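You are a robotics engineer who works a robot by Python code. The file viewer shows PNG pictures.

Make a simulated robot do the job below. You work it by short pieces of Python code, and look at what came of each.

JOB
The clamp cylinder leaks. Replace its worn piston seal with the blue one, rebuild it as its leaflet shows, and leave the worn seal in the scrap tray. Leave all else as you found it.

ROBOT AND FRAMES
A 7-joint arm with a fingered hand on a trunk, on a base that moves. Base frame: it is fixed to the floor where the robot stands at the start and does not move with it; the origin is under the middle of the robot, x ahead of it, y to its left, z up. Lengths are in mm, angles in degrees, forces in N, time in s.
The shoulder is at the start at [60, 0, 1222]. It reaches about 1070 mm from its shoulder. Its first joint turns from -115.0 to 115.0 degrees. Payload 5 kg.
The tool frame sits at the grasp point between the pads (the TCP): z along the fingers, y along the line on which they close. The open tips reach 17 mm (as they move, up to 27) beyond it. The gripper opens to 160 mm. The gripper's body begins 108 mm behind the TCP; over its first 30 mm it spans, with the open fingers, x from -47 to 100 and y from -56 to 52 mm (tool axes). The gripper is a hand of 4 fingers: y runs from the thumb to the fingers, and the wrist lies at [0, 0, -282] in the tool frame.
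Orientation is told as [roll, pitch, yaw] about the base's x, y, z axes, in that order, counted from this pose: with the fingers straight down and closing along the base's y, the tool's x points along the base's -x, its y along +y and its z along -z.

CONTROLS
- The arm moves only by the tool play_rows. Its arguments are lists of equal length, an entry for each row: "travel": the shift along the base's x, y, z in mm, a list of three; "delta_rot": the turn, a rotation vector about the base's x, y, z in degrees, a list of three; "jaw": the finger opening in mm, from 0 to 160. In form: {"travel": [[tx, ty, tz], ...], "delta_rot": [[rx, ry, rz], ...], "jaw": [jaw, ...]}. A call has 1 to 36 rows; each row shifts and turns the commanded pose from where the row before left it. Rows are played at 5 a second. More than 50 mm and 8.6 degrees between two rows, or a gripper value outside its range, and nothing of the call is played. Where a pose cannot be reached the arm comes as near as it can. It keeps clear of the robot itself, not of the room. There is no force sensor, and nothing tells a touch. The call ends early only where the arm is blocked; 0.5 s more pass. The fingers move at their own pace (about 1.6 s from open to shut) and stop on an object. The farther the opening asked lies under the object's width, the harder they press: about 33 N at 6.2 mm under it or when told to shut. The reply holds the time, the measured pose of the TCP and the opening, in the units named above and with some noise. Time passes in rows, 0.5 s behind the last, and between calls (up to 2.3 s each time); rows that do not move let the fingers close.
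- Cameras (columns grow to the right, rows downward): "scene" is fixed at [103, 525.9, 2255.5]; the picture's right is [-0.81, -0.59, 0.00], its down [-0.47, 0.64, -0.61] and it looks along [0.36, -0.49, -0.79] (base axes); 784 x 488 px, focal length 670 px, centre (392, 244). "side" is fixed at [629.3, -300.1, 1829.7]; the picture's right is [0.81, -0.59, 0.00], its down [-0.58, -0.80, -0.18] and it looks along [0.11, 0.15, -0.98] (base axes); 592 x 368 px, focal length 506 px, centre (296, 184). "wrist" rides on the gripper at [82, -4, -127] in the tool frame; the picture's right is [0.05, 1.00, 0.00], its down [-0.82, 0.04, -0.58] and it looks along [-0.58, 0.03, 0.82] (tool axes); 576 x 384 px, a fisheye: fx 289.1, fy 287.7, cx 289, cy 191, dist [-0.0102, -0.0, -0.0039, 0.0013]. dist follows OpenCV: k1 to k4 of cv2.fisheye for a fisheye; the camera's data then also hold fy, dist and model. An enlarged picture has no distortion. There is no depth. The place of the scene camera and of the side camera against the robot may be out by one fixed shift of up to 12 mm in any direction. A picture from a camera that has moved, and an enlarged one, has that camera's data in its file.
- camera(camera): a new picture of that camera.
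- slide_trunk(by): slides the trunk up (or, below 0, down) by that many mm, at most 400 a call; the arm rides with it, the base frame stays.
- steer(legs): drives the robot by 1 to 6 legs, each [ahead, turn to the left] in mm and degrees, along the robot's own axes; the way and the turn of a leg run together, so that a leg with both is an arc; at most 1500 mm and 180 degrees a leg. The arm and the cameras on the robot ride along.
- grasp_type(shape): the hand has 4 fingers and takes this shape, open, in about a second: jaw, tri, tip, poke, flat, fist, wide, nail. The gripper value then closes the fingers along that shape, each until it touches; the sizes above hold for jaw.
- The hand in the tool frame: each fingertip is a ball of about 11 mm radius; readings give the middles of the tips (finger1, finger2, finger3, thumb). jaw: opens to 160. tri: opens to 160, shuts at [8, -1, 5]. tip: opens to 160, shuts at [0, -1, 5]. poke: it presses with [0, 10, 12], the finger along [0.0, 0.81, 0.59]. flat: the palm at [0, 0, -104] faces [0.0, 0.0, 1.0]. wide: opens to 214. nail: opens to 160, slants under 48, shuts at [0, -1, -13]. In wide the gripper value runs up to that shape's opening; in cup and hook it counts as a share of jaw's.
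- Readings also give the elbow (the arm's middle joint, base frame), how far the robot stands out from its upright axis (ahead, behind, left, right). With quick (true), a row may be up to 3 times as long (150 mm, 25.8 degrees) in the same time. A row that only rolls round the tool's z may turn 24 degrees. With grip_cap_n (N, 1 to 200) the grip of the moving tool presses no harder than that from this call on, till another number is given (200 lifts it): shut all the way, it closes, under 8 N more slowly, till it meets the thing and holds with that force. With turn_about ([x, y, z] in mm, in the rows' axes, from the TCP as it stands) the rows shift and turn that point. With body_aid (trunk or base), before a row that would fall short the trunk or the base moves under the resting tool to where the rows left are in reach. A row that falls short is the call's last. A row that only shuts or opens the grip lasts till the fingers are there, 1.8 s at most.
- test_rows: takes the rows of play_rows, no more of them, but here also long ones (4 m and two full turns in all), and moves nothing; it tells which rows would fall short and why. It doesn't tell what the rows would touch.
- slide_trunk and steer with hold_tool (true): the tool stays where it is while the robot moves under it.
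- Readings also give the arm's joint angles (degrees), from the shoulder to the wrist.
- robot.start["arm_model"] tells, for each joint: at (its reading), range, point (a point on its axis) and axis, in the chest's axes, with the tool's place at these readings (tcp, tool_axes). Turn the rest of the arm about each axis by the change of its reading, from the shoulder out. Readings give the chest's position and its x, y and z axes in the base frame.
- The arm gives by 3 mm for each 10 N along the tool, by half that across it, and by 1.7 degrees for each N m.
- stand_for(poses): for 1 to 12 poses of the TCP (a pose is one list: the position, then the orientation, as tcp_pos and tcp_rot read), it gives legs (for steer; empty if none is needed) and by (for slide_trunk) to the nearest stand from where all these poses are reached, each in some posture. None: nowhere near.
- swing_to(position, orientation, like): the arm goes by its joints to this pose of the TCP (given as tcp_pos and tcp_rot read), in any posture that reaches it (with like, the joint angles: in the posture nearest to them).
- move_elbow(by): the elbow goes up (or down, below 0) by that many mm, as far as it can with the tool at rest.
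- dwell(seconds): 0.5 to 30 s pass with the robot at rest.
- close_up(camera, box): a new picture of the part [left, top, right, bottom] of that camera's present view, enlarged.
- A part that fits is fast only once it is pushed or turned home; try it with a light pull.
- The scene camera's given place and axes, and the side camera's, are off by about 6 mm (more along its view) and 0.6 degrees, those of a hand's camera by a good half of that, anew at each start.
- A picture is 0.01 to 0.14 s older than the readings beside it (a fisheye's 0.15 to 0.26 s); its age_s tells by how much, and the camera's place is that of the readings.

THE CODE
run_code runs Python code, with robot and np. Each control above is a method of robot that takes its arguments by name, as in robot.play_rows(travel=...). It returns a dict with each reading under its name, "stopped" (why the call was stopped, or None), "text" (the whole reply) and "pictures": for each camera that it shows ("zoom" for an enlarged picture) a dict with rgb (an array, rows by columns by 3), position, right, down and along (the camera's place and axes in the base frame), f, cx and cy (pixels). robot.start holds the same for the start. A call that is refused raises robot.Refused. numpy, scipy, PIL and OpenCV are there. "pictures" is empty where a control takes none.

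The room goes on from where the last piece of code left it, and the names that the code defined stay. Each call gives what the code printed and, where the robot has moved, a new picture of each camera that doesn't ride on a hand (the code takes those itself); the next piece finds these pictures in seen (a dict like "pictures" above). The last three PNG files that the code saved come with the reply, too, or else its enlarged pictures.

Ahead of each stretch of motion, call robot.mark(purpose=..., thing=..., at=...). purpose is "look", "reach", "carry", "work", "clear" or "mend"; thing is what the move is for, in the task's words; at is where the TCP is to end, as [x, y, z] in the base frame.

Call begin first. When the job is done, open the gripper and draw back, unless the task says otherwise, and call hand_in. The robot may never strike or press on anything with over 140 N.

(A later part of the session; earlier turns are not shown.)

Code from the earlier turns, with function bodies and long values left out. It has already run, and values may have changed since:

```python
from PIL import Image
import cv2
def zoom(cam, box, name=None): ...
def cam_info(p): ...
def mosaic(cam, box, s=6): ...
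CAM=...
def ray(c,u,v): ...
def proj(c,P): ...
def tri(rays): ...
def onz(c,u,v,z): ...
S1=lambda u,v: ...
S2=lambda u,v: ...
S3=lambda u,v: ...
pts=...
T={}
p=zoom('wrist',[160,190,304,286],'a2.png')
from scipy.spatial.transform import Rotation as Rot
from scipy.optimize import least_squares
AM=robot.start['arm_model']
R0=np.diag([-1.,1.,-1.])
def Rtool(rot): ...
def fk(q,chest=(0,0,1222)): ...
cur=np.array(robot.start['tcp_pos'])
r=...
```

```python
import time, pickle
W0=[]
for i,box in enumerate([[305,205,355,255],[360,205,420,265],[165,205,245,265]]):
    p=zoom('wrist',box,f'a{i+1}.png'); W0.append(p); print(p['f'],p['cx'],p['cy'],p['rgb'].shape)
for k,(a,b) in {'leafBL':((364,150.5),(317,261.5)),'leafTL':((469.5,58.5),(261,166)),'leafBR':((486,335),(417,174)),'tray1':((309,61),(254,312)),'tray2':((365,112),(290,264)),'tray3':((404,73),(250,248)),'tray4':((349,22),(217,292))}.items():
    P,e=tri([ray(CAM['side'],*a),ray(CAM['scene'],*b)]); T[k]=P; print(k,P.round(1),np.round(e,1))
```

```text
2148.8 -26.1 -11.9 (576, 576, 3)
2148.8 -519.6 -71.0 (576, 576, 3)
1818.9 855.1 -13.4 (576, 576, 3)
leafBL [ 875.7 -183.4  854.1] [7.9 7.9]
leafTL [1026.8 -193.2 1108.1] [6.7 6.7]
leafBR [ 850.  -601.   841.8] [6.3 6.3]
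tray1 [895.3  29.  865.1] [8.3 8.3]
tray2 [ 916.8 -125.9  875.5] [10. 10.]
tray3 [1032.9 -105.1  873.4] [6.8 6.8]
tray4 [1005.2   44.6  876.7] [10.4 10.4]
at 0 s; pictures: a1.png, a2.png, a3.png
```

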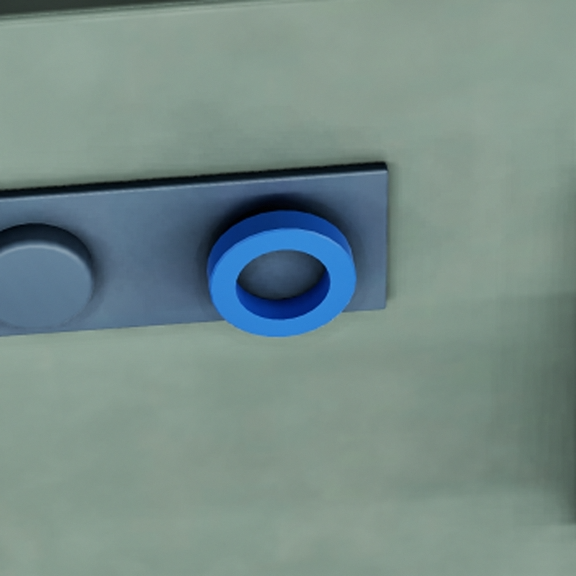

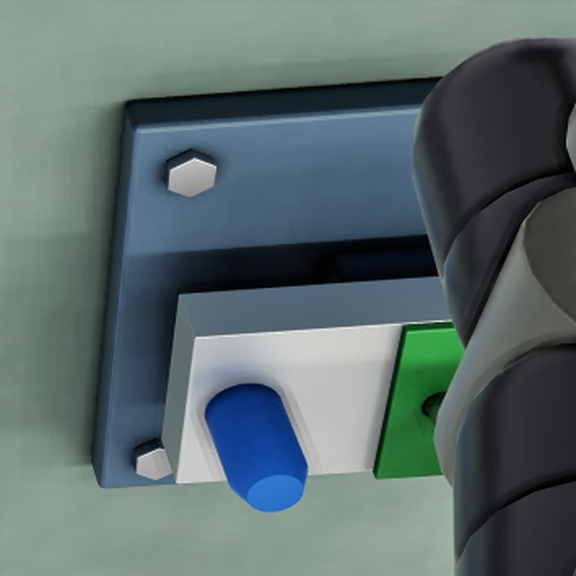

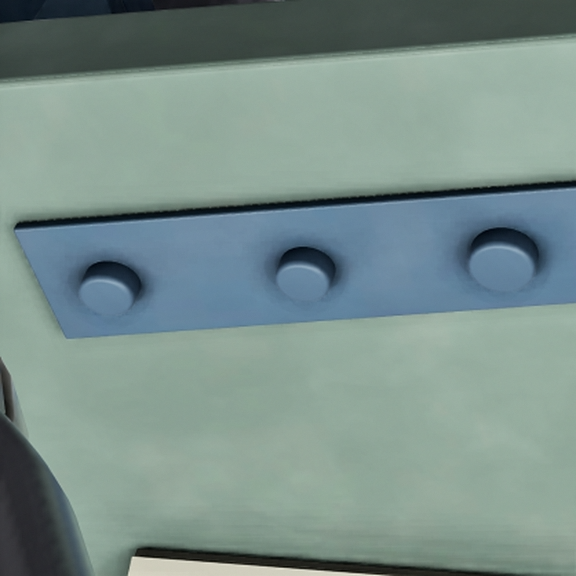

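```python
LOG=[]
class St: pass
S=St(); S.p=np.array([371.8,-353.5,1156.0]); S.yaw=0.0; S.tilt=np.zeros(3); S.R=Rtool([0,0,0]); S.jaw=160.0
def Ryaw(y): return Rot.from_euler('z',y,degrees=True).as_matrix()@R0
def show(r):
    print('t',r['time_s'],'pos',r['tcp_pos'],'rot',r['tcp_rot'],'gap',r['finger_gap'],'stopped',r['stopped'])
    print('  cmd',S.p.round(1),round(S.yaw,1),'tips',r['fingertips'],'q',r['joint angles'],'chest',r['chest position'])
def play(poses,**kw):
    # poses: list of (p,R,jaw), absolute commanded poses
    r=None
    for i in range(0,len(poses),36):
        ch=poses[i:i+36]; tr=[];dr=[];jw=[];p=S.p.copy();R=S.R.copy()
        for (pp,RR,j) in ch:
            tr.append((np.array(pp)-p).tolist()); dr.append(np.degrees(Rot.from_matrix(RR@R.T).as_rotvec()).tolist()); jw.append(float(j)); p=np.array(pp,float);R=RR
        r=robot.play_rows(travel=tr,delta_rot=dr,jaw=jw,**kw)
        S.p=p;S.R=R;S.jaw=jw[-1];S.last=r
        LOG.append({k:v for k,v in r.items() if k!='pictures'})
        if r['stopped']:
            print('STOPPED',r['text']); break
    return r
def ease(n,a=0.25):
    # trapezoid velocity profile, n samples in (0,1]
    t=np.arange(1,n+1)/n; v=1/(1-a)
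    return np.where(t<a,0.5*v*t*t/a,np.where(t>1-a,1-0.5*v*(1-t)**2/a,v*(t-a/2)))
def seg(p0,y0,j0,p1,y1,j1,v=40,w=8.3,nmin=1,a=0.25):
    p0=np.array(p0,float);p1=np.array(p1,float)
    n=int(max(nmin,np.ceil(np.linalg.norm(p1-p0)/v/(1-a)),np.ceil(abs(y1-y0)/w/(1-a))))
    return [(p0+(p1-p0)*s,Ryaw(y0+(y1-y0)*s),j0+(j1-j0)*s) for s in ease(n,a)]
def go(p=None,yaw=None,jaw=None,v=40,w=8.3,nmin=1,a=0.25,**kw):
    p=S.p if p is None else p; yaw=S.yaw if yaw is None else yaw; jaw=S.jaw if jaw is None else jaw
    r=play(seg(S.p,S.yaw,S.jaw,p,yaw,jaw,v,w,nmin,a),**kw); S.yaw=yaw; show(r); return r
robot.mark(purpose='reach',thing='right nut of the clamp cylinder',at=[687,-93,1016])
r=robot.grasp_type(shape='tip'); print(r['text'])
r=go([590,-190,1125],-54,46)
print(r['text']); print(r['pictures'].keys())
w=robot.camera(camera='wrist')['pictures']['wrist']; print(cam_info(w)); Image.fromarray(w['rgb']).save('a1.png')
```

```text
time_s: 0.9
tcp_pos: [371.8, -352.1, 1156.3]
tcp_rot: [0.0, 0.0, 0.0]
finger_gap: 160.2
shape: tip
fingertips: [[30.4, 117.9, -9.6], [-0.2, 90.1, 6.7], [-29.7, 118.3, -8.5], [-0.1, -93.4, 3.5]]
joint angles: [82.6, 12.9, 38.4, 108.8, -29.1, 72.1, -150.5]
elbow: [99.0, -112.8, 1589.1]
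trunk travel left (down, up): [-831.0, 159.0]
robot x, y, heading: [0.8, -2.4, -0.2]
stands out: [437.0, 302.0, 345.0, 462.0]
chest position: [0.3, -1.2, 1222.0]
chest axes: [[1.0, 0.0, 0.0], [0.0, 1.0, 0.0001], [0.0, -0.0001, 1.0]]
t 3.4 pos [588.7, -189.3, 1125.4] rot [-0.1, 0.3, -53.8] gap 52.7 stopped None
  cmd [ 590. -190. 1125.] -54 tips [[29.9, 125.0, -14.9], [0.2, 34.0, 5.2], [-30.5, 125.3, -14.6], [0.1, -42.6, 6.0]] q [45.1, 28.1, 33.7, 93.4, -37.9, 75.5, -64.3] chest [0.5, -1.0, 1221.6]
time_s: 3.4
tcp_pos: [588.7, -189.3, 1125.4]
tcp_rot: [-0.1, 0.3, -53.8]
finger_gap: 52.7
shape: tip
fingertips: [[29.9, 125.0, -14.9], [0.2, 34.0, 5.2], [-30.5, 125.3, -14.6], [0.1, -42.6, 6.0]]
joint angles: [45.1, 28.1, 33.7, 93.4, -37.9, 75.5, -64.3]
elbow: [226.4, -133.5, 1546.4]
joints allow a turn about the tool's z of: [350.0, -120.0]
trunk travel left (down, up): [-831.0, 159.0]
robot x, y, heading: [0.8, -2.4, -0.2]
stands out: [726.0, 302.0, 345.0, 345.0]
chest position: [0.5, -1.0, 1221.6]
chest axes: [[1.0, 0.0, -0.0001], [0.0, 1.0, -0.0001], [0.0001, 0.0001, 1.0]]
dict_keys([])
{'position': [536.5, -127.1, 1254.1], 'right': [0.7762, 0.6305, -0.0025], 'down': [0.5176, -0.635, 0.5734], 'along': [0.36, -0.4464, -0.8193], 'f': 289.1, 'cx': 289.0, 'cy': 191.0, 'fy': 287.7, 'dist': [-0.0102, -0.0, -0.0039, 0.0013], 'model': 'fisheye', 'age_s': 0.249}
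at 3 s; pictures: scene, side, a1.png
```

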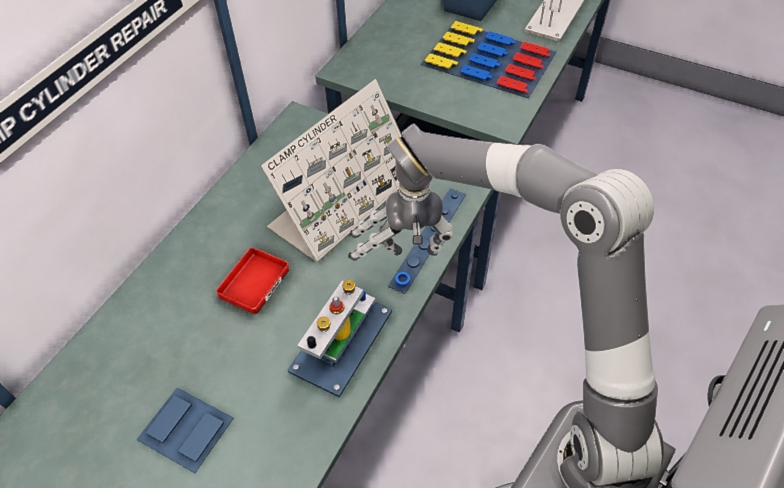

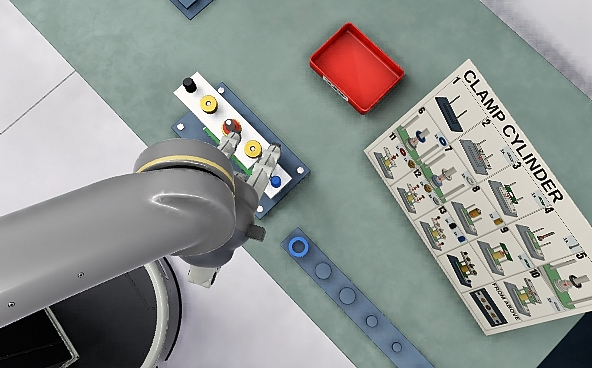

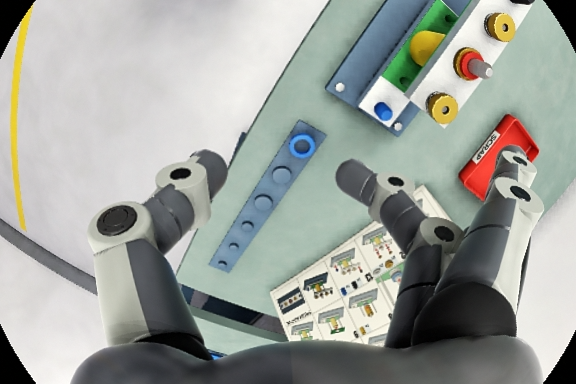

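```python
w=robot.camera(camera='wrist')['pictures']['wrist']; print(cam_info(w))
Image.fromarray(mosaic('scene',[335,165,465,275])).save('a1.png')
W1=[zoom('wrist',[370,0,540,135],'a2.png'), zoom('wrist',[70,130,480,380],'a3.png')]
for p in W1: print(cam_info(p),p['rgb'].shape)
```

```text
{'position': [536.5, -127.1, 1254.1], 'right': [0.7762, 0.6305, -0.0025], 'down': [0.5176, -0.635, 0.5734], 'along': [0.36, -0.4464, -0.8193], 'f': 289.1, 'cx': 289.0, 'cy': 191.0, 'fy': 287.7, 'dist': [-0.0102, -0.0, -0.0039, 0.0013], 'model': 'fisheye', 'age_s': 0.249}
{'position': [536.5, -127.1, 1254.1], 'right': [0.7762, 0.6305, -0.0025], 'down': [0.5176, -0.635, 0.5734], 'along': [0.36, -0.4464, -0.8193], 'f': 437.9, 'cx': -128.1, 'cy': 601.2, 'age_s': 0.249} (576, 576, 3)
{'position': [536.5, -127.1, 1254.1], 'right': [0.7762, 0.6305, -0.0025], 'down': [0.5176, -0.635, 0.5734], 'along': [0.36, -0.4464, -0.8193], 'f': 262.4, 'cx': 320.0, 'cy': 184.9, 'age_s': 0.249} (576, 576, 3)
at 3 s; pictures: a1.png, a2.png, a3.png
```

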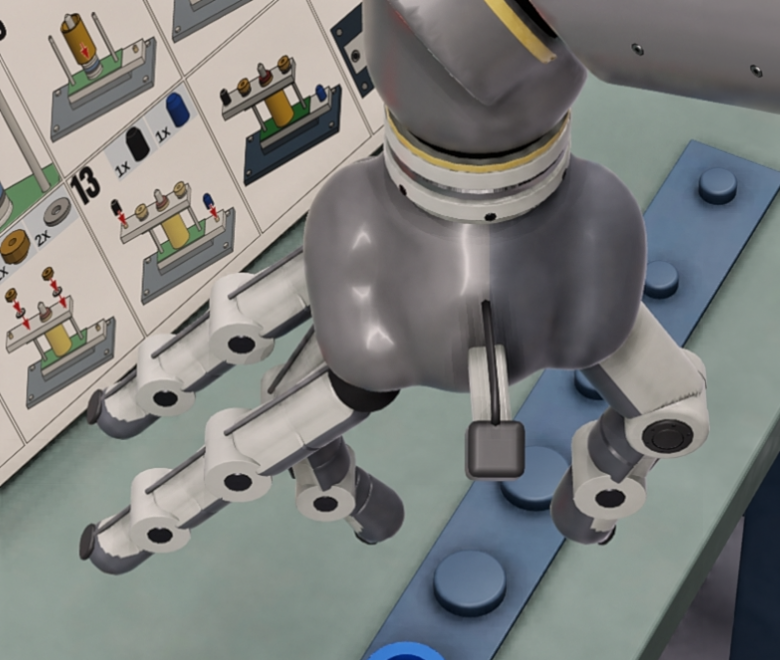

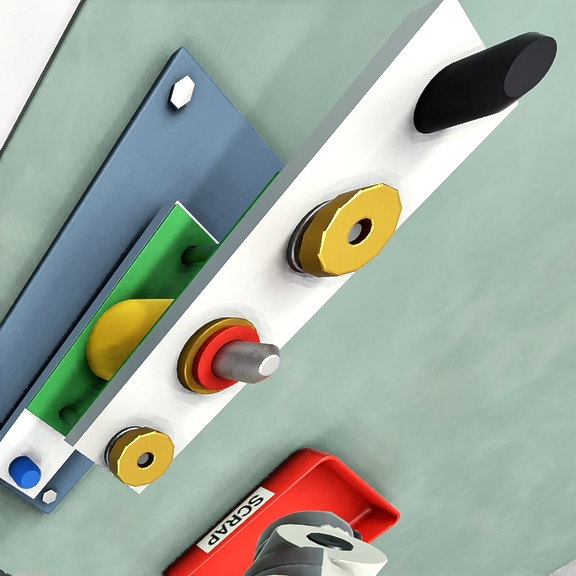

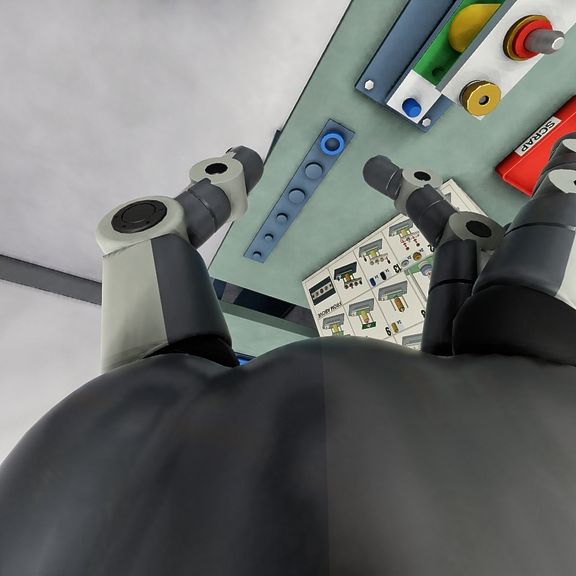

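```python
def camR(c): 
    M=np.array([c['right'],c['down'],c['along']],float).T
    U,_,Vt=np.linalg.svd(M); return U@Vt
w0=robot.start['pictures']['wrist']
# mount from start reading (tool = R0)
Rm=R0.T@camR(w0); print(Rm.round(4))
print(Rtool([-0.1,0.3,-53.8]).T@camR(w))
print(Rtool([-0.1,0.3,-53.8]).T@(np.array(w['position'])-np.array([588.7,-189.3,1125.4])), R0.T@(np.array(w0['position'])-np.array([371.8,-352.1,1156.3])))
tm=np.array([82,-4,-127.])
def toolray(p,u,v):
    d=Rm@np.array([(u-p['cx'])/p['f'],(v-p['cy'])/p['f'],1]); return tm,d/np.linalg.norm(d)
def onx(p,u,v,x):
    o,d=toolray(p,u,v); return o+d*(x-o[0])/d[0]
p=W1[1]
for n,(u,v,x) in {'f tip':(380,172,0),'f dip':(422,175,12),'f pip':(477,227,13),'t tip':(243,165,0),'t dip':(215,168,13),'t pip':(140,214,15)}.items(): print(n,onx(p,u,v,x).round(1))
```

```text
[[ 5.060e-02 -8.164e-01 -5.753e-01]
 [ 9.987e-01  4.170e-02  2.880e-02]
 [ 5.000e-04 -5.760e-01  8.174e-01]]
[[ 0.05033697 -0.81513057 -0.57708608]
 [ 0.99873179  0.0416611   0.02826943]
 [ 0.00099876 -0.57777721  0.81619391]]
[  81.69530517   -5.61152782 -128.26440608] [  83.    -6.6 -126. ]
f tip [ 0.  36.   5.5]
f dip [ 12.   51.4 -15. ]
f pip [ 13.   60.6 -53. ]
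t tip [  0.  -45.5   6.6]
t dip [ 13.  -51.5 -18.4]
t pip [ 15.  -66.3 -55. ]
at 3 s; pictures: none, as the robot has not moved
```

```python
def grid(ims,cols=2):
    ims=[i['rgb'] if isinstance(i,dict) else i for i in ims]
    h=max(i.shape[0] for i in ims); w=max(i.shape[1] for i in ims)
    rows=(len(ims)+cols-1)//cols
    out=np.zeros((rows*h,cols*w,3),np.uint8)
    for k,i in enumerate(ims): out[(k//cols)*h:(k//cols)*h+i.shape[0],(k%cols)*w:(k%cols)*w+i.shape[1]]=i
    return out
def save(im,name): Image.fromarray(im['rgb'] if isinstance(im,dict) else im).save(name)
W1=[zoom('wrist',b) for b in ([412,78,472,138],[445,35,505,95],[475,0,530,55],[325,75,410,140],[270,115,335,190],[205,190,285,275])]
save(grid(W1,3),'a1.png')
for p in W1: print(p['f'],p['cx'],p['cy'])
```

```text
1739.0 -799.8 887.5
1245.4 -784.4 1023.9
904.9 -757.5 1097.1
1652.9 -209.7 815.4
2137.9 183.9 583.6
1834.7 583.7 6.5
at 3 s; pictures: a1.png
```

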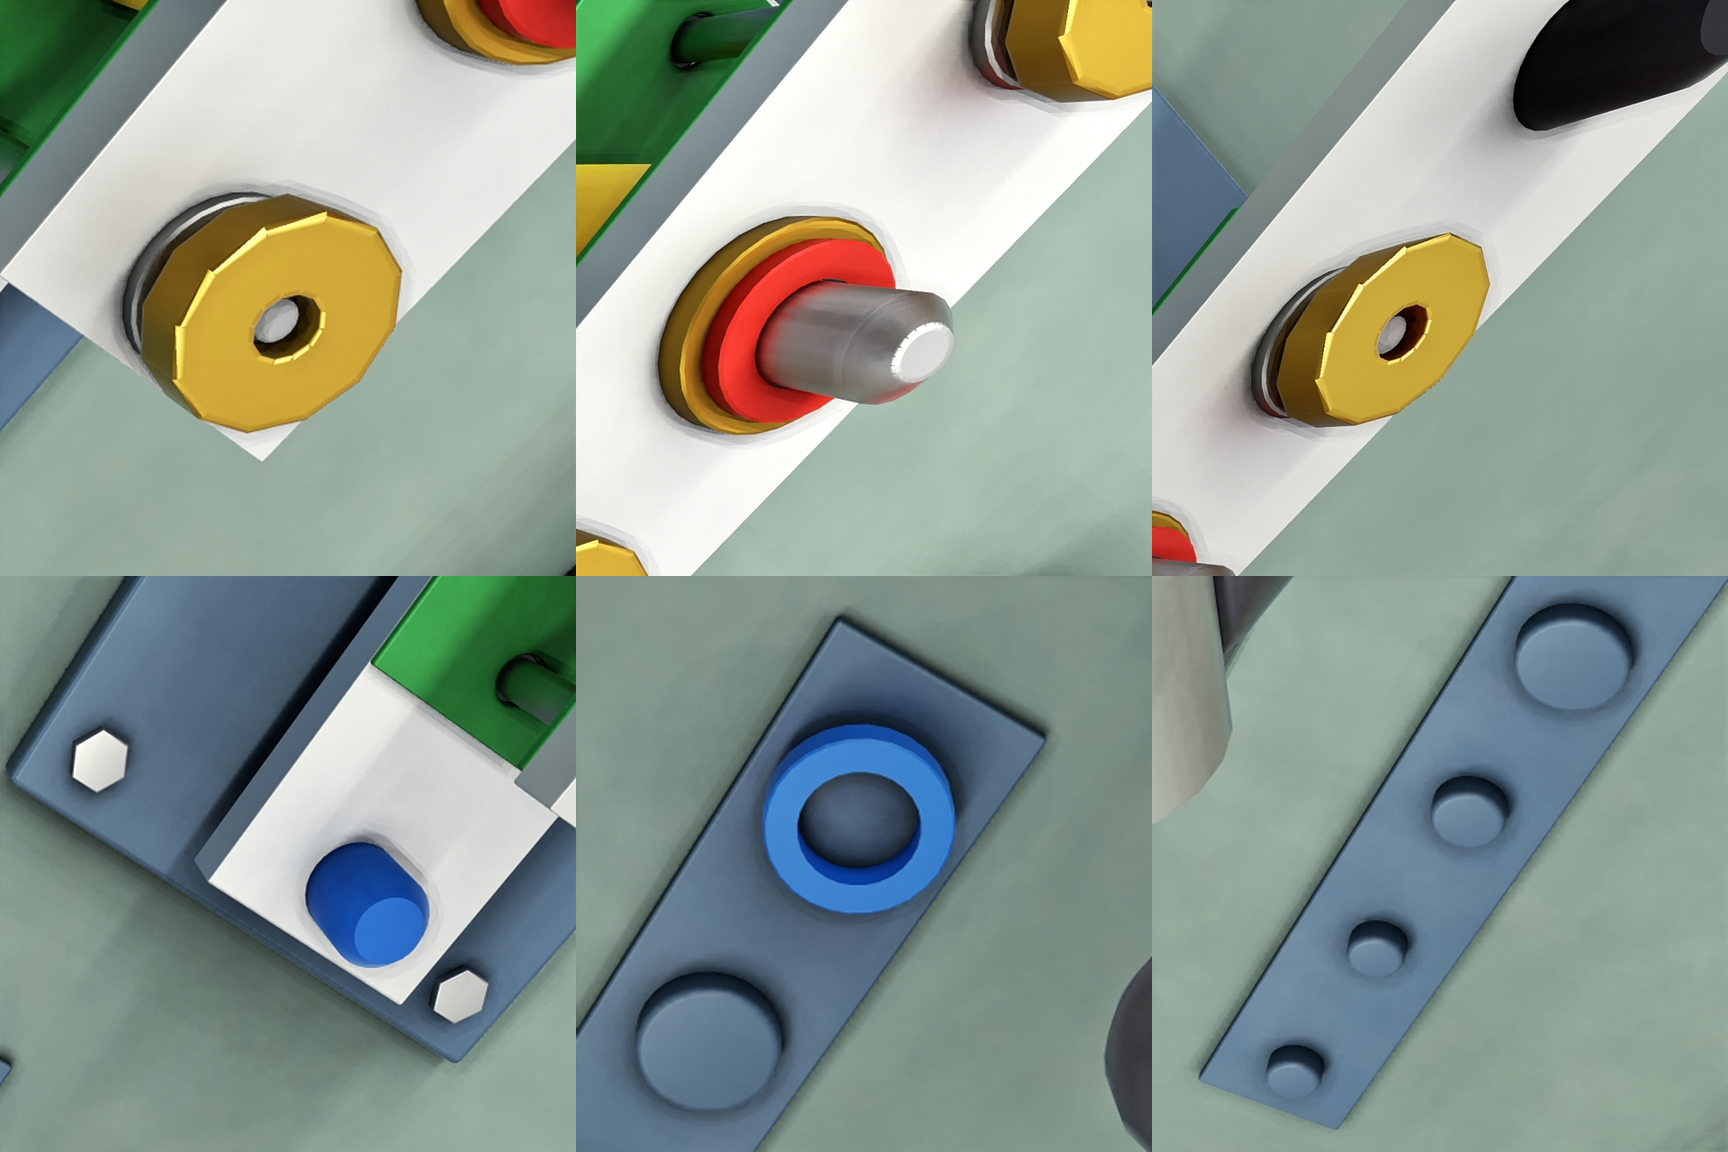

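```python
VIEWS={}  # name -> dict(pos,R,kind)
OBS=[]    # (view, point, xn, yn, sigma)
def addview(name,p,kind): VIEWS[name]=dict(pos=np.array(p['position'],float),R=camR(p),kind=kind)
def addobs(view,name,p,u,v,s=1.5): OBS.append((view,name,(u-p['cx'])/p['f'],(v-p['cy'])/p['f'],s/p['f']))
addview('side',CAM['side'],'side');addview('scene',CAM['scene'],'scene');addview('w0',W0[0],'wrist');addview('w1',W1[0],'wrist')
for k,(a,b) in pts.items():
    if k.startswith('base'): continue
    addobs('side',k,CAM['side'],*a,0.25); addobs('scene',k,CAM['scene'],*b,0.25)
for k,a in {'boltFR':S1(843,630),'bp_FR':S1(793,683),'bluecap':S1(694,690)}.items(): addobs('side',k,CAM['side'],*a,0.25)
addobs('scene','ped5',CAM['scene'],*S2(1048,93),0.3)
for i,d in enumerate([{'blue':(282.5,283.5),'stripN':(387,170),'stripF':(386,308)},{'boltNR':(192,177),'bp_NR':(195,337),'bp_FR':(176,483),'gask_NR':(405,325),'bluecap':(275,493)},{'ped5':(107,295),'ped4':(303,280),'ped3':(503,266)}]):
    for k,a in d.items(): addobs('w0',k,W0[i],*a)
for i,d in enumerate([{'nutR':(287,329),'tp_FR':(262,461),'tp_NR':(2,275)},{'rodtop':(347,352)},{'nutL':(252,335)},{'boltNR':(100,185),'boltFR':(461,420),'bp_NR':(209,305),'bp_FR':(401,428),'gask_NR':(372,87),'bluecap':(390,356)},{'blue':(284,252),'stripN':(263,45),'stripF':(469,165),'ped1':(133,472)},{'ped2':(421,88),'ped3':(317,243),'ped4':(224,381),'ped5':(142,506)}]):
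    for k,a in d.items(): addobs('w1',k,W1[i],*a)
LEVEL=[['boltNL','boltNR','boltFL','boltFR'],['tp_NL','tp_FL','tp_FR','tp_NR'],['ped1','ped2','ped3','ped4','ped5'],['nutL','nutR']]
def corr(view,dc,dv=None):
    V=VIEWS[view] if isinstance(view,str) else view
    pos=V['pos']+V['R']@dc[:3]; R=V['R']@Rot.from_rotvec(np.radians(dc[3:])).as_matrix()
    if dv is not None: pos=pos+dv[:3]; R=Rot.from_rotvec(np.radians(dv[3:])).as_matrix()@R
    return pos,R
def BA(sp=0.5,sr=0.05,verbose=True):
    global DC,PT,DV
    names=sorted({o[1] for o in OBS}); wv=[k for k,v in VIEWS.items() if v['kind']=='wrist']
    P0=[]
    for n in names:
        rs=[]
        for o in OBS:
            if o[1]==n:
                V=VIEWS[o[0]]; d=V['R']@np.array([o[2],o[3],1]); rs.append((V['pos'],d/np.linalg.norm(d)))
        P0.append(tri(rs)[0])
    x0=np.concatenate([np.zeros(18+6*len(wv)),np.ravel(P0)])
    def unpack(x):
        return {'side':x[:6],'scene':x[6:12],'wrist':x[12:18]},{k:x[18+6*i:24+6*i] for i,k in enumerate(wv)},dict(zip(names,x[18+6*len(wv):].reshape(-1,3)))
    def f(x):
        dc,dv,P=unpack(x); C={k:corr(k,dc[v['kind']],dv.get(k)) for k,v in VIEWS.items()}
        res=[]
        for v,n,a,b,s in OBS:
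            q=C[v][1].T@(P[n]-C[v][0]); res+=[(q[0]/q[2]-a)/s,(q[1]/q[2]-b)/s]
        for k in('side','scene'): res+=list(dc[k]/np.array([8,8,12,.6,.6,.6]))
        res+=list(dc['wrist']/np.array([2.5,2.5,3.5,.35,.35,.35]))
        for k in wv: res+=list(dv[k]/np.array([sp]*3+[sr]*3))
        for L in LEVEL:
            z=np.array([P[n][2] for n in L if n in P]); res+=list((z-z.mean())/0.3)
        return np.array(res)
    s=least_squares(f,x0,loss='soft_l1',f_scale=2)
    DC,DV,PT=unpack(s.x)
    cov=np.linalg.inv(s.jac.T@s.jac); sd=unpack(np.sqrt(np.diag(cov)))
    if verbose:
        for k in DC: print(k,DC[k].round(2),sd[0][k].round(2))
        for k in DV: print(k,DV[k].round(2))
        for n in names: print(n,PT[n].round(1),sd[2][n].round(1))
        r=s.fun[:2*len(OBS)].reshape(-1,2); print('rms',np.sqrt((r**2).mean()),[(o[0],o[1],rr.round(1)) for o,rr in zip(OBS,r) if np.abs(rr).max()>2])
BA()
```

```text
side [ 4.91 -0.52 -0.74 -0.16 -0.13 -0.37] [3.6  3.23 4.22 0.19 0.22 0.23]
scene [-4.11 -0.07 -1.6   0.13 -0.33  0.37] [5.69 4.78 8.9  0.17 0.19 0.26]
wrist [-1.35  0.63  1.13  0.35 -0.12 -0.04] [1.65 2.2  2.79 0.15 0.15 0.22]
w0 [ 0.05  0.04  0.49 -0.02 -0.04  0.02]
w1 [-0.08 -0.04 -0.5   0.05  0.01 -0.02]
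black [ 670.9   65.7 1021.8] [2.2 3.  3.6]
blue [ 667.2 -261.8  868.2] [1.3 1.5 4.1]
bluecap [ 702.  -141.5  921.8] [1.7 2.  3.9]
boltFL [722.9  83.  864.2] [2.5 3.2 4.1]
boltFR [ 757.  -143.1  864.2] [1.8 2.  4.1]
boltNL [614.7  66.5 864.2] [2.3 3.1 4.1]
boltNR [ 649.  -159.5  864.2] [1.6 1.9 4.1]
bp_FR [ 730.9 -152.1  894. ] [1.7 2.  4.1]
bp_NR [ 676.7 -160.1  893.6] [1.6 1.9 4. ]
gask_NR [ 669.  -109.   894.9] [1.7 2.1 4. ]
nutL [ 678.3   15.8 1015.6] [2.  2.7 3.5]
nutR [ 694.6  -92.3 1015.6] [1.7 2.2 3.5]
ped1 [ 678.8 -325.2  859.6] [1.3 1.3 4.2]
ped2 [ 688.6 -389.3  859.6] [1.2 1.2 4.2]
ped3 [ 698.1 -452.7  859.6] [1.2 1.1 4.2]
ped4 [ 707.9 -516.8  859.6] [1.3 1.2 4.2]
ped5 [ 717.8 -580.8  859.6] [1.5 1.4 4.2]
rodtop [ 685.9  -38.1 1035.4] [1.9 2.4 3.4]
stripF [ 688.9 -229.1  852.5] [1.5 1.6 4.2]
stripN [ 640.8 -236.4  852.4] [1.4 1.6 4.1]
tp_FL [695.7  83.7 994.4] [2.3 3.1 3.6]
tp_FR [ 724.  -102.7  994.4] [1.8 2.1 3.6]
tp_NL [641.   75.4 994.4] [2.2 3.  3.6]
tp_NR [ 669.6 -110.8  994.5] [1.6 2.1 3.6]
rms 0.44926255114851044 []
at 3 s; pictures: none, as the robot has not moved
```

```python
robot.mark(purpose='reach',thing='right nut of the clamp cylinder',at=[695,-92,1016])
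r=go([694.6,-92.3,1062],-140,48)
w=robot.camera(camera='wrist')['pictures']['wrist']; print(cam_info(w)); save(w,'a1.png')
print(Rtool(r['tcp_rot']).T@(np.array(w['position'])-np.array(r['tcp_pos'])))
```

```text
t 6.8 pos [693.1, -92.7, 1062.4] rot [-0.2, 0.2, -139.9] gap 47.4 stopped None
  cmd [ 694.6  -92.3 1062. ] -140 tips [[29.9, 125.0, -14.9], [0.2, 34.0, 5.2], [-30.5, 125.3, -14.6], [0.0, -36.3, 3.5]] q [18.7, 40.3, 15.9, 79.1, -31.8, 73.3, 28.5] chest [0.3, -1.0, 1222.1]
{'position': [754.0, -38.0, 1189.9], 'right': [0.6816, -0.7317, -0.0025], 'down': [-0.5974, -0.5584, 0.5755], 'along': [-0.4226, -0.3909, -0.8178], 'f': 289.1, 'cx': 289.0, 'cy': 191.0, 'fy': 287.7, 'dist': [-0.0102, -0.0, -0.0039, 0.0013], 'model': 'fisheye', 'age_s': 0.242}
[  82.26183546   -3.05811408 -127.20372779]
at 7 s; pictures: scene, side, a1.png
```

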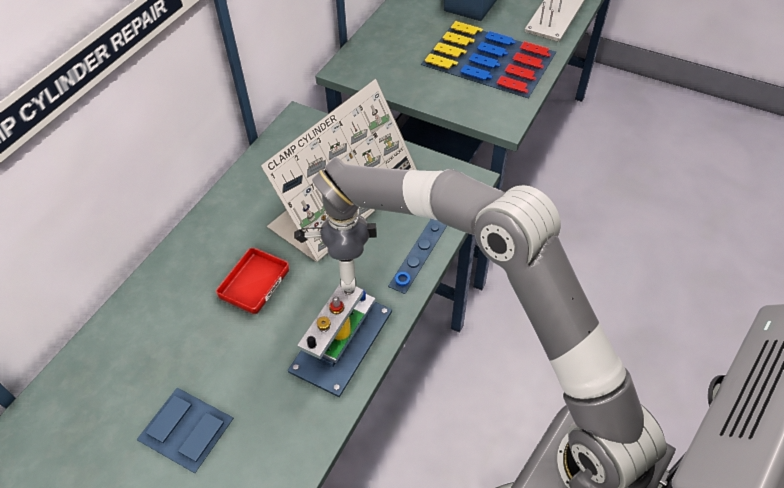

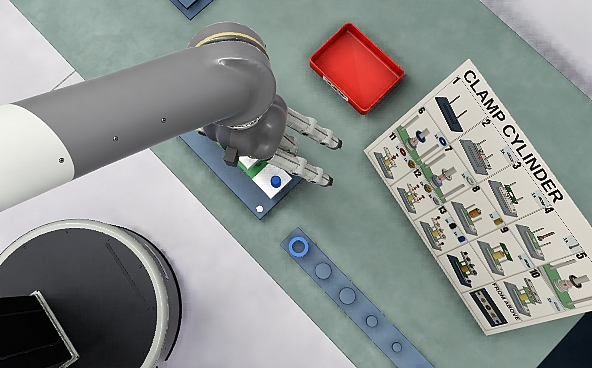

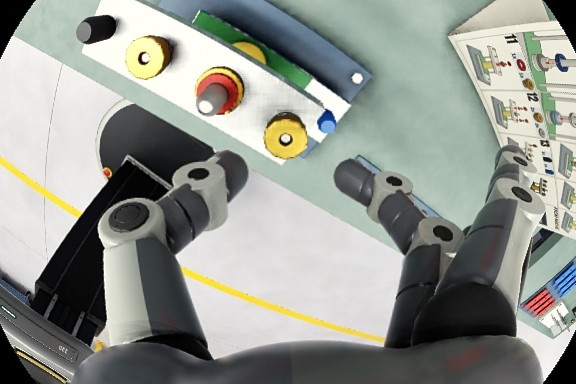

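```python
def fish_proj(w,P):
    R=camR(w); q=(np.atleast_2d(P)-np.array(w['position']))@R
    rr=np.hypot(q[:,0],q[:,1]); th=np.arctan2(rr,q[:,2]); k=w['dist']
    td=th*(1+k[0]*th**2+k[1]*th**4+k[2]*th**6+k[3]*th**8)
    return np.stack([w['cx']+w['f']*td*q[:,0]/rr,w['cy']+w['fy']*td*q[:,1]/rr],-1)
def wzoom(P,half=30,w=None):
    w=w or robot.camera(camera='wrist')['pictures']['wrist']
    u,v=fish_proj(w,P)[0]
    l=int(np.clip(u-half,0,576-2*half));t=int(np.clip(v-half,0,384-2*half))
    return zoom('wrist',[l,t,l+2*half,t+2*half])
def cc(p,kind='wrist',dv=None):
    pos,R=corr(dict(pos=np.array(p['position'],float),R=camR(p)),DC[kind],dv)
    return dict(position=pos,right=R[:,0],down=R[:,1],along=R[:,2],f=p['f'],cx=p['cx'],cy=p['cy'])
W2=[wzoom(PT[n],h,w) for n,h in (('nutR',36),('rodtop',36),('nutL',36),('black',36),('bluecap',36),('boltFR',36))]
for p in W2:
    c=cc(p); print({n:proj(c,P).round(0).tolist() for n,P in PT.items() if (0<proj(c,P)).all() and (proj(c,P)<576).all()})
save(grid(W2,3),'a1.png')
```

```text
{'boltNR': [418.0, 357.0], 'bp_NR': [559.0, 323.0], 'gask_NR': [273.0, 138.0], 'nutR': [312.0, 301.0], 'tp_NR': [277.0, 491.0]}
{'rodtop': [331.0, 317.0]}
{'boltNL': [332.0, 318.0], 'nutL': [348.0, 335.0]}
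{'black': [362.0, 320.0], 'tp_FL': [412.0, 115.0], 'tp_NL': [379.0, 422.0]}
{'bluecap': [297.0, 316.0], 'boltNR': [97.0, 471.0], 'bp_FR': [477.0, 147.0], 'bp_NR': [235.0, 438.0], 'stripF': [524.0, 535.0], 'tp_FR': [288.0, 181.0]}
{'boltFR': [282.0, 325.0], 'bp_FR': [231.0, 523.0], 'tp_FR': [74.0, 551.0]}
at 7 s; pictures: a1.png
```

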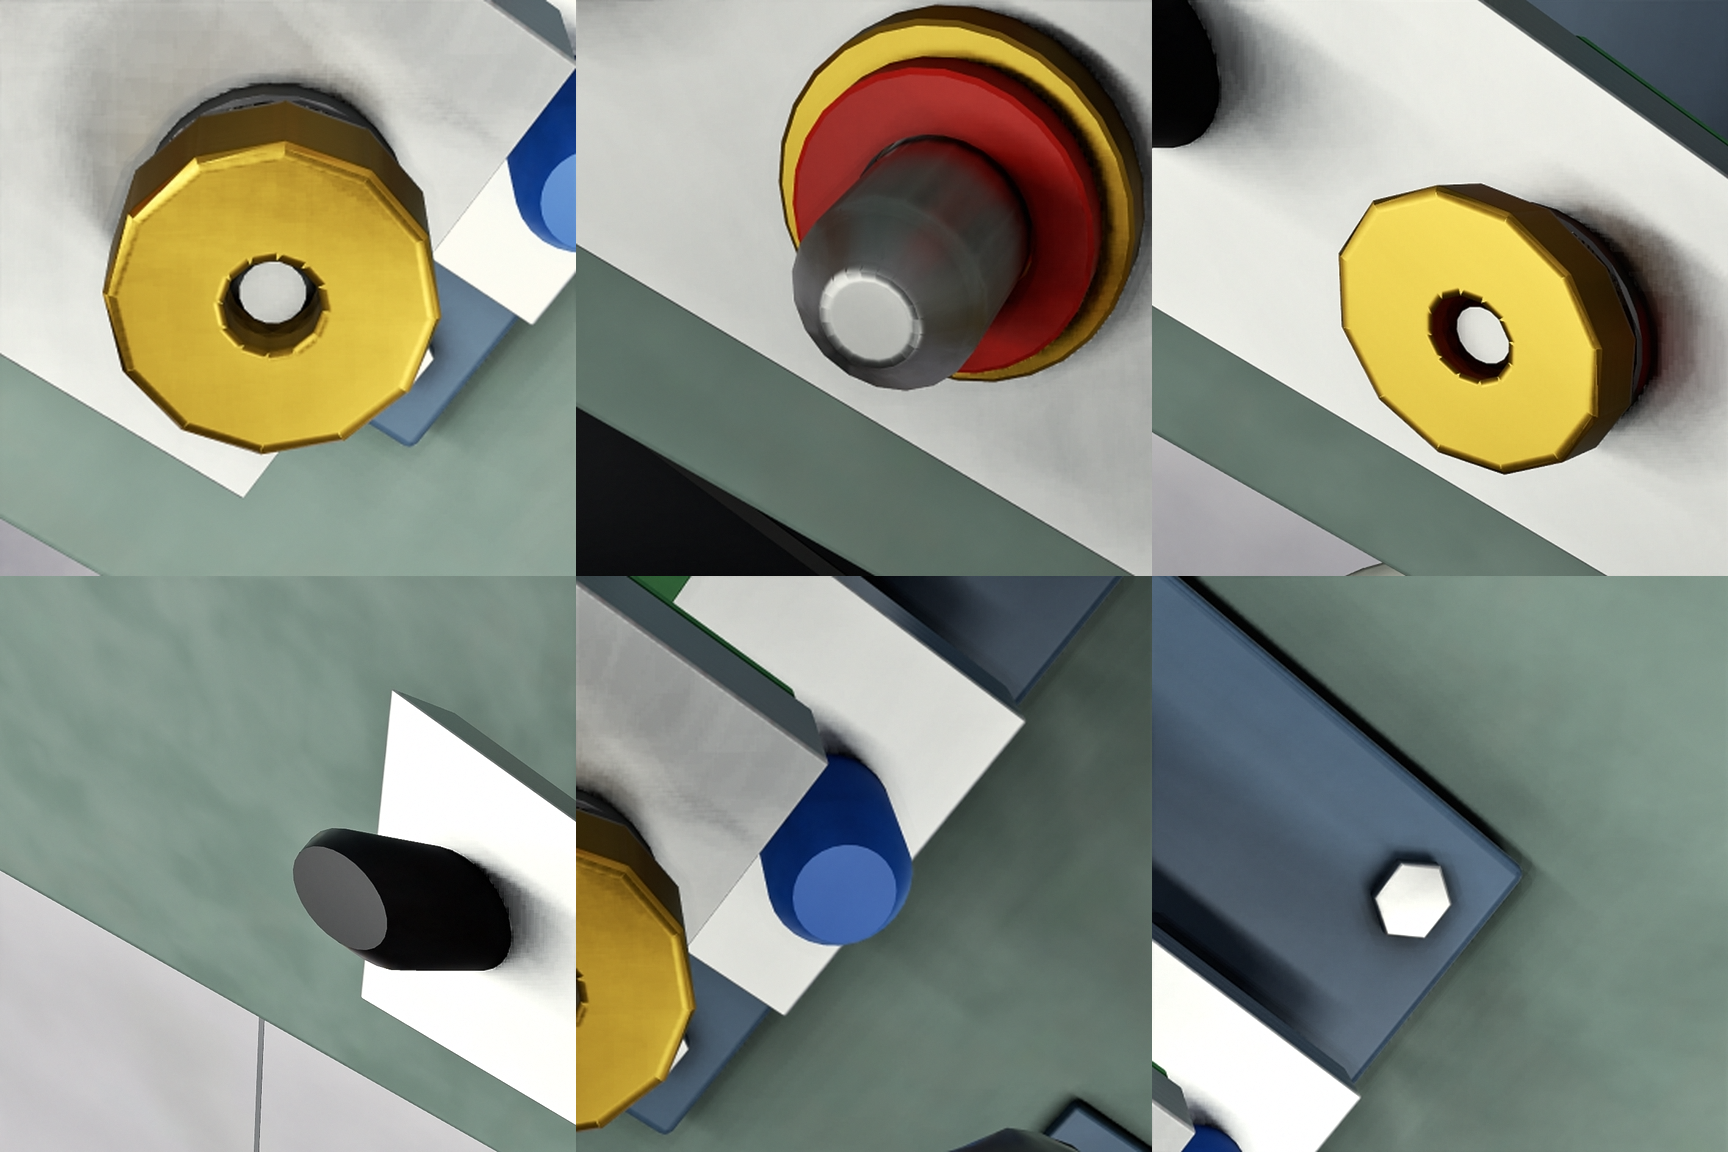

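```python
addview('w2',W2[0],'wrist')
for i,d in enumerate([{'nutR':(273,306),'tp_NR':(243,497)},{'rodtop':(295,319)},{'nutL':(319,336)},{'black':(340,322),'tp_FL':(392,114),'tp_NL':(361,421)},{'bluecap':(268,318),'bp_FR':(449,146),'bp_NR':(209,439),'tp_FR':(251,187)},{'boltFR':(261,324)}]):
    for k,a in d.items(): addobs('w2',k,W2[i],*a)
BA(sp=0.7,sr=0.1)
```

```text
side [ 2.77 -0.24 -2.48 -0.03 -0.1  -0.34] [2.5  2.45 3.98 0.15 0.16 0.21]
scene [-2.35 -0.35 -7.41  0.06 -0.42  0.46] [4.79 4.4  7.26 0.15 0.17 0.22]
wrist [-0.9  -0.88 -0.27  0.34  0.03  0.02] [1.05 1.92 2.53 0.12 0.13 0.19]
w0 [ 0.19  0.1   0.34 -0.02 -0.08  0.04]
w1 [-0.37 -0.04 -0.51  0.09  0.06 -0.09]
w2 [ 0.15 -0.06  0.12 -0.02 -0.01  0.04]
black [ 670.4   68.5 1022.3] [1.3 1.7 3.2]
blue [ 666.9 -259.5  867.3] [0.8 0.7 3.6]
bluecap [ 701.5 -138.9  921.6] [0.9 0.9 3.4]
boltFL [723.   86.3 863.6] [1.6 1.9 3.6]
boltFR [ 757.2 -140.4  863.5] [1.1 1.  3.6]
boltNL [614.4  69.8 863.6] [1.5 1.8 3.6]
boltNR [ 648.7 -156.9  863.5] [0.8 0.9 3.6]
bp_FR [ 730.9 -149.4  893.4] [0.9 0.9 3.5]
bp_NR [ 676.4 -157.6  893.1] [0.8 0.9 3.5]
gask_NR [ 668.7 -106.3  894.6] [0.9 1.  3.5]
nutL [ 678.    18.7 1015.6] [1.2 1.5 3.2]
nutR [ 694.1  -89.8 1015.6] [0.9 1.  3.2]
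ped1 [ 678.6 -323.1  858.3] [0.9 0.8 3.6]
ped2 [ 688.3 -387.3  858.3] [1.  1.  3.6]
ped3 [ 697.9 -450.9  858.3] [1.2 1.1 3.6]
ped4 [ 707.6 -515.2  858.3] [1.3 1.3 3.6]
ped5 [ 717.5 -579.3  858.3] [1.6 1.6 3.7]
rodtop [ 685.8  -35.5 1035.2] [1.  1.2 3.1]
stripF [ 688.7 -226.7  851.6] [0.9 0.8 3.6]
stripN [ 640.4 -234.   851.4] [0.8 0.8 3.6]
tp_FL [695.5  86.7 994.5] [1.4 1.8 3.2]
tp_FR [ 723.6 -100.3  994.6] [0.9 1.  3.2]
tp_NL [640.7  78.5 994.5] [1.4 1.7 3.2]
tp_NR [ 669.  -108.4  994.7] [0.8 1.  3.2]
rms 0.42818765283825144 []
at 7 s; pictures: none, as the robot has not moved
```

```python
# nominal mount (as reported) in the tool frame
Rm=R0.T@camR(w0); tm=np.array([82.2,-4.3,-127.1])
def toolpose(p):
    Rt=camR(p)@Rm.T; return np.array(p['position'])-Rt@tm,Rt
def draw_pts(im,uv,col=(255,0,255),r=1):
    for u,v in np.atleast_2d(uv):
        if np.isfinite(u) and -10<u<3000 and -10<v<3000: cv2.circle(im,(int(round(u*16)),int(round(v*16))),int(r*16),col,-1,cv2.LINE_AA,4)
def sphere_outline(c,P,r,n=48):
    o=np.array(c['position']); d=P-o; L=np.linalg.norm(d); d/=L
    a=np.cross(d,[0,0,1.]);a/=np.linalg.norm(a);b=np.cross(d,a)
    cen=P-d*r*r/L; rr=r*np.sqrt(1-r*r/L/L); t=np.linspace(0,2*np.pi,n,endpoint=False)
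    return cen+rr*(np.outer(np.cos(t),a)+np.outer(np.sin(t),b))
tp,Rt=toolpose(w); ims=[]; TP=[]
for k in (3,1):
    P=tp+Rt@np.array(r['fingertips'][k]); p=wzoom(P,36,w); c=cc(p); im=p['rgb'].copy()
    draw_pts(im,proj(c,sphere_outline(c,P,11)),r=1.5); draw_pts(im,proj(c,P),r=2); ims.append(im); TP.append(p)
save(grid(ims,2),'a1.png')
```

```text
at 7 s; pictures: a1.png
```

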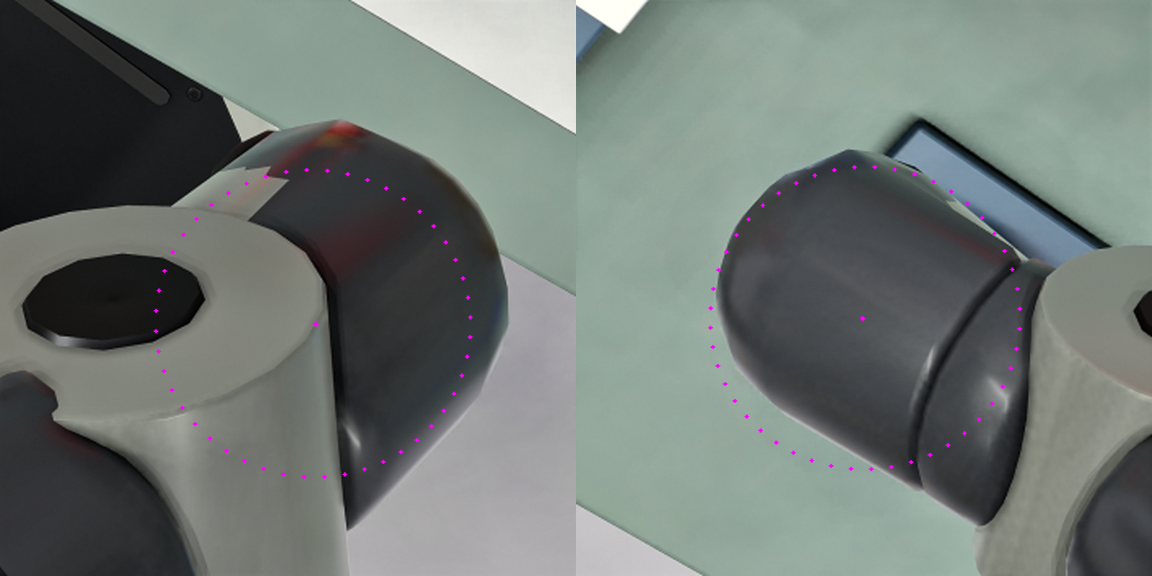

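```python
OFF=np.array([1.3,0.4,-0.6])  # command = wanted + OFF
def wpic(): return robot.camera(camera='wrist')['pictures']['wrist']
def status(r=None):
    w=wpic(); tp,Rt=toolpose(w); print('  cam-derived tcp',tp.round(1),'rot',Rot.from_matrix(Rt@R0.T).as_euler('xyz',degrees=True).round(2),'minus cmd',(tp-S.p).round(1)); return w
def grip(j,**kw):
    r=play([(S.p,S.R,j)],**kw); show(r); return r
robot.mark(purpose='reach',thing='right nut of the clamp cylinder',at=[694,-90,1015])
r=go(np.array([694.1,-89.8,1015.5])+OFF,jaw=43,v=14)
w=status()
p=wzoom(PT['nutR']-[0,0,5],70,w); save(p,'a1.png')
print(proj(cc(p),PT['nutR']))
save(zoom('scene',[315,255,385,310]),'a2.png')
```

```text
t 8.1 pos [694.9, -89.7, 1016.7] rot [-0.2, 0.1, -139.9] gap 43.8 stopped None
  cmd [ 695.4  -89.4 1014.9] -140 tips [[29.9, 124.5, -13.8], [-0.3, 31.7, 5.8], [-30.2, 123.8, -14.5], [0.1, -34.9, 3.9]] q [18.0, 43.6, 15.2, 80.4, -30.8, 67.7, 31.2] chest [0.2, -1.2, 1222.1]
  cam-derived tcp [ 694.8  -91.7 1015.9] rot [-1.3000e-01 -6.0000e-02 -1.3987e+02] minus cmd [-0.6 -2.3  1. ]
[298.52173219 327.93043125]
at 8 s; pictures: scene, side, a1.png, a2.png
```

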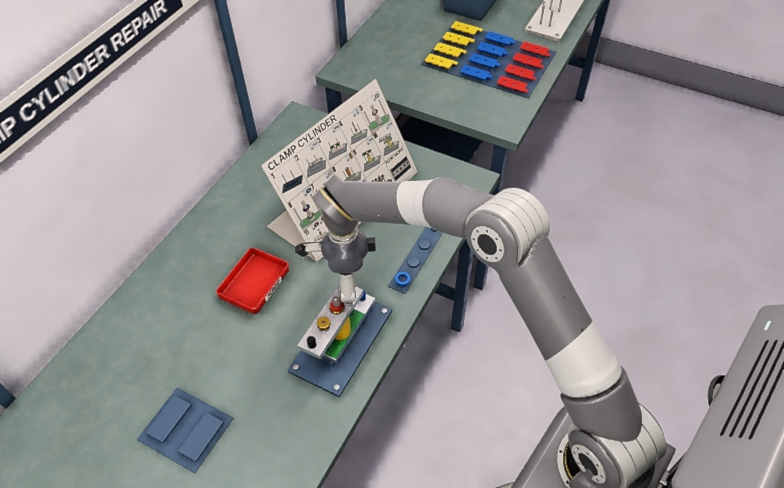

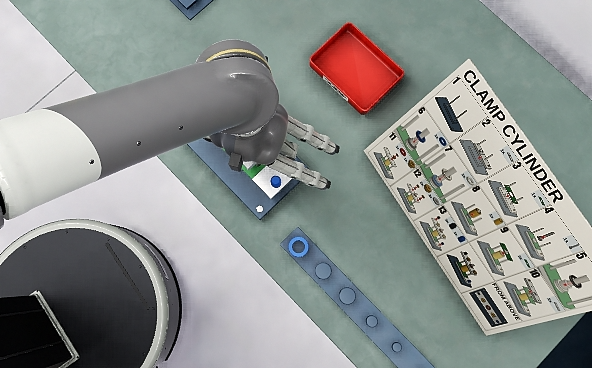

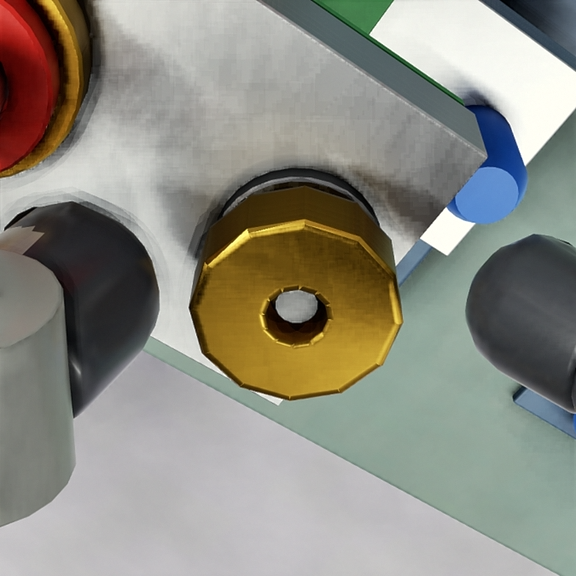

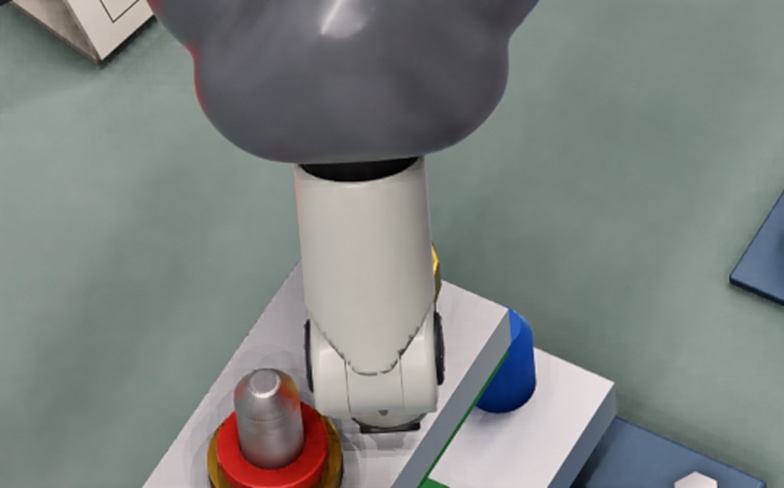

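```python
W3=[wzoom(PT[n],h,w) for n,h in (('nutR',40),('rodtop',40),('nutL',36),('black',36),('bluecap',36),('boltFR',36))]
for p in W3:
    c=cc(p); print({n:proj(c,P).round(0).tolist() for n,P in PT.items() if (0<proj(c,P)).all() and (proj(c,P)<576).all()})
save(grid(W3,3),'a1.png')
```

```text
{'boltNR': [427.0, 211.0], 'gask_NR': [272.0, 5.0], 'nutR': [305.0, 316.0], 'tp_NR': [269.0, 476.0]}
{'rodtop': [333.0, 331.0]}
{'boltNL': [454.0, 287.0], 'nutL': [353.0, 348.0]}
{'black': [260.0, 474.0], 'boltFL': [560.0, 382.0], 'boltNL': [513.0, 567.0], 'tp_FL': [300.0, 343.0], 'tp_NL': [307.0, 535.0]}
{'bluecap': [282.0, 328.0], 'boltNR': [45.0, 460.0], 'bp_FR': [492.0, 116.0], 'bp_NR': [205.0, 443.0], 'stripF': [531.0, 524.0], 'tp_FR': [289.0, 256.0]}
{'boltFR': [273.0, 337.0], 'bp_FR': [214.0, 572.0]}
at 8 s; pictures: a1.png
```

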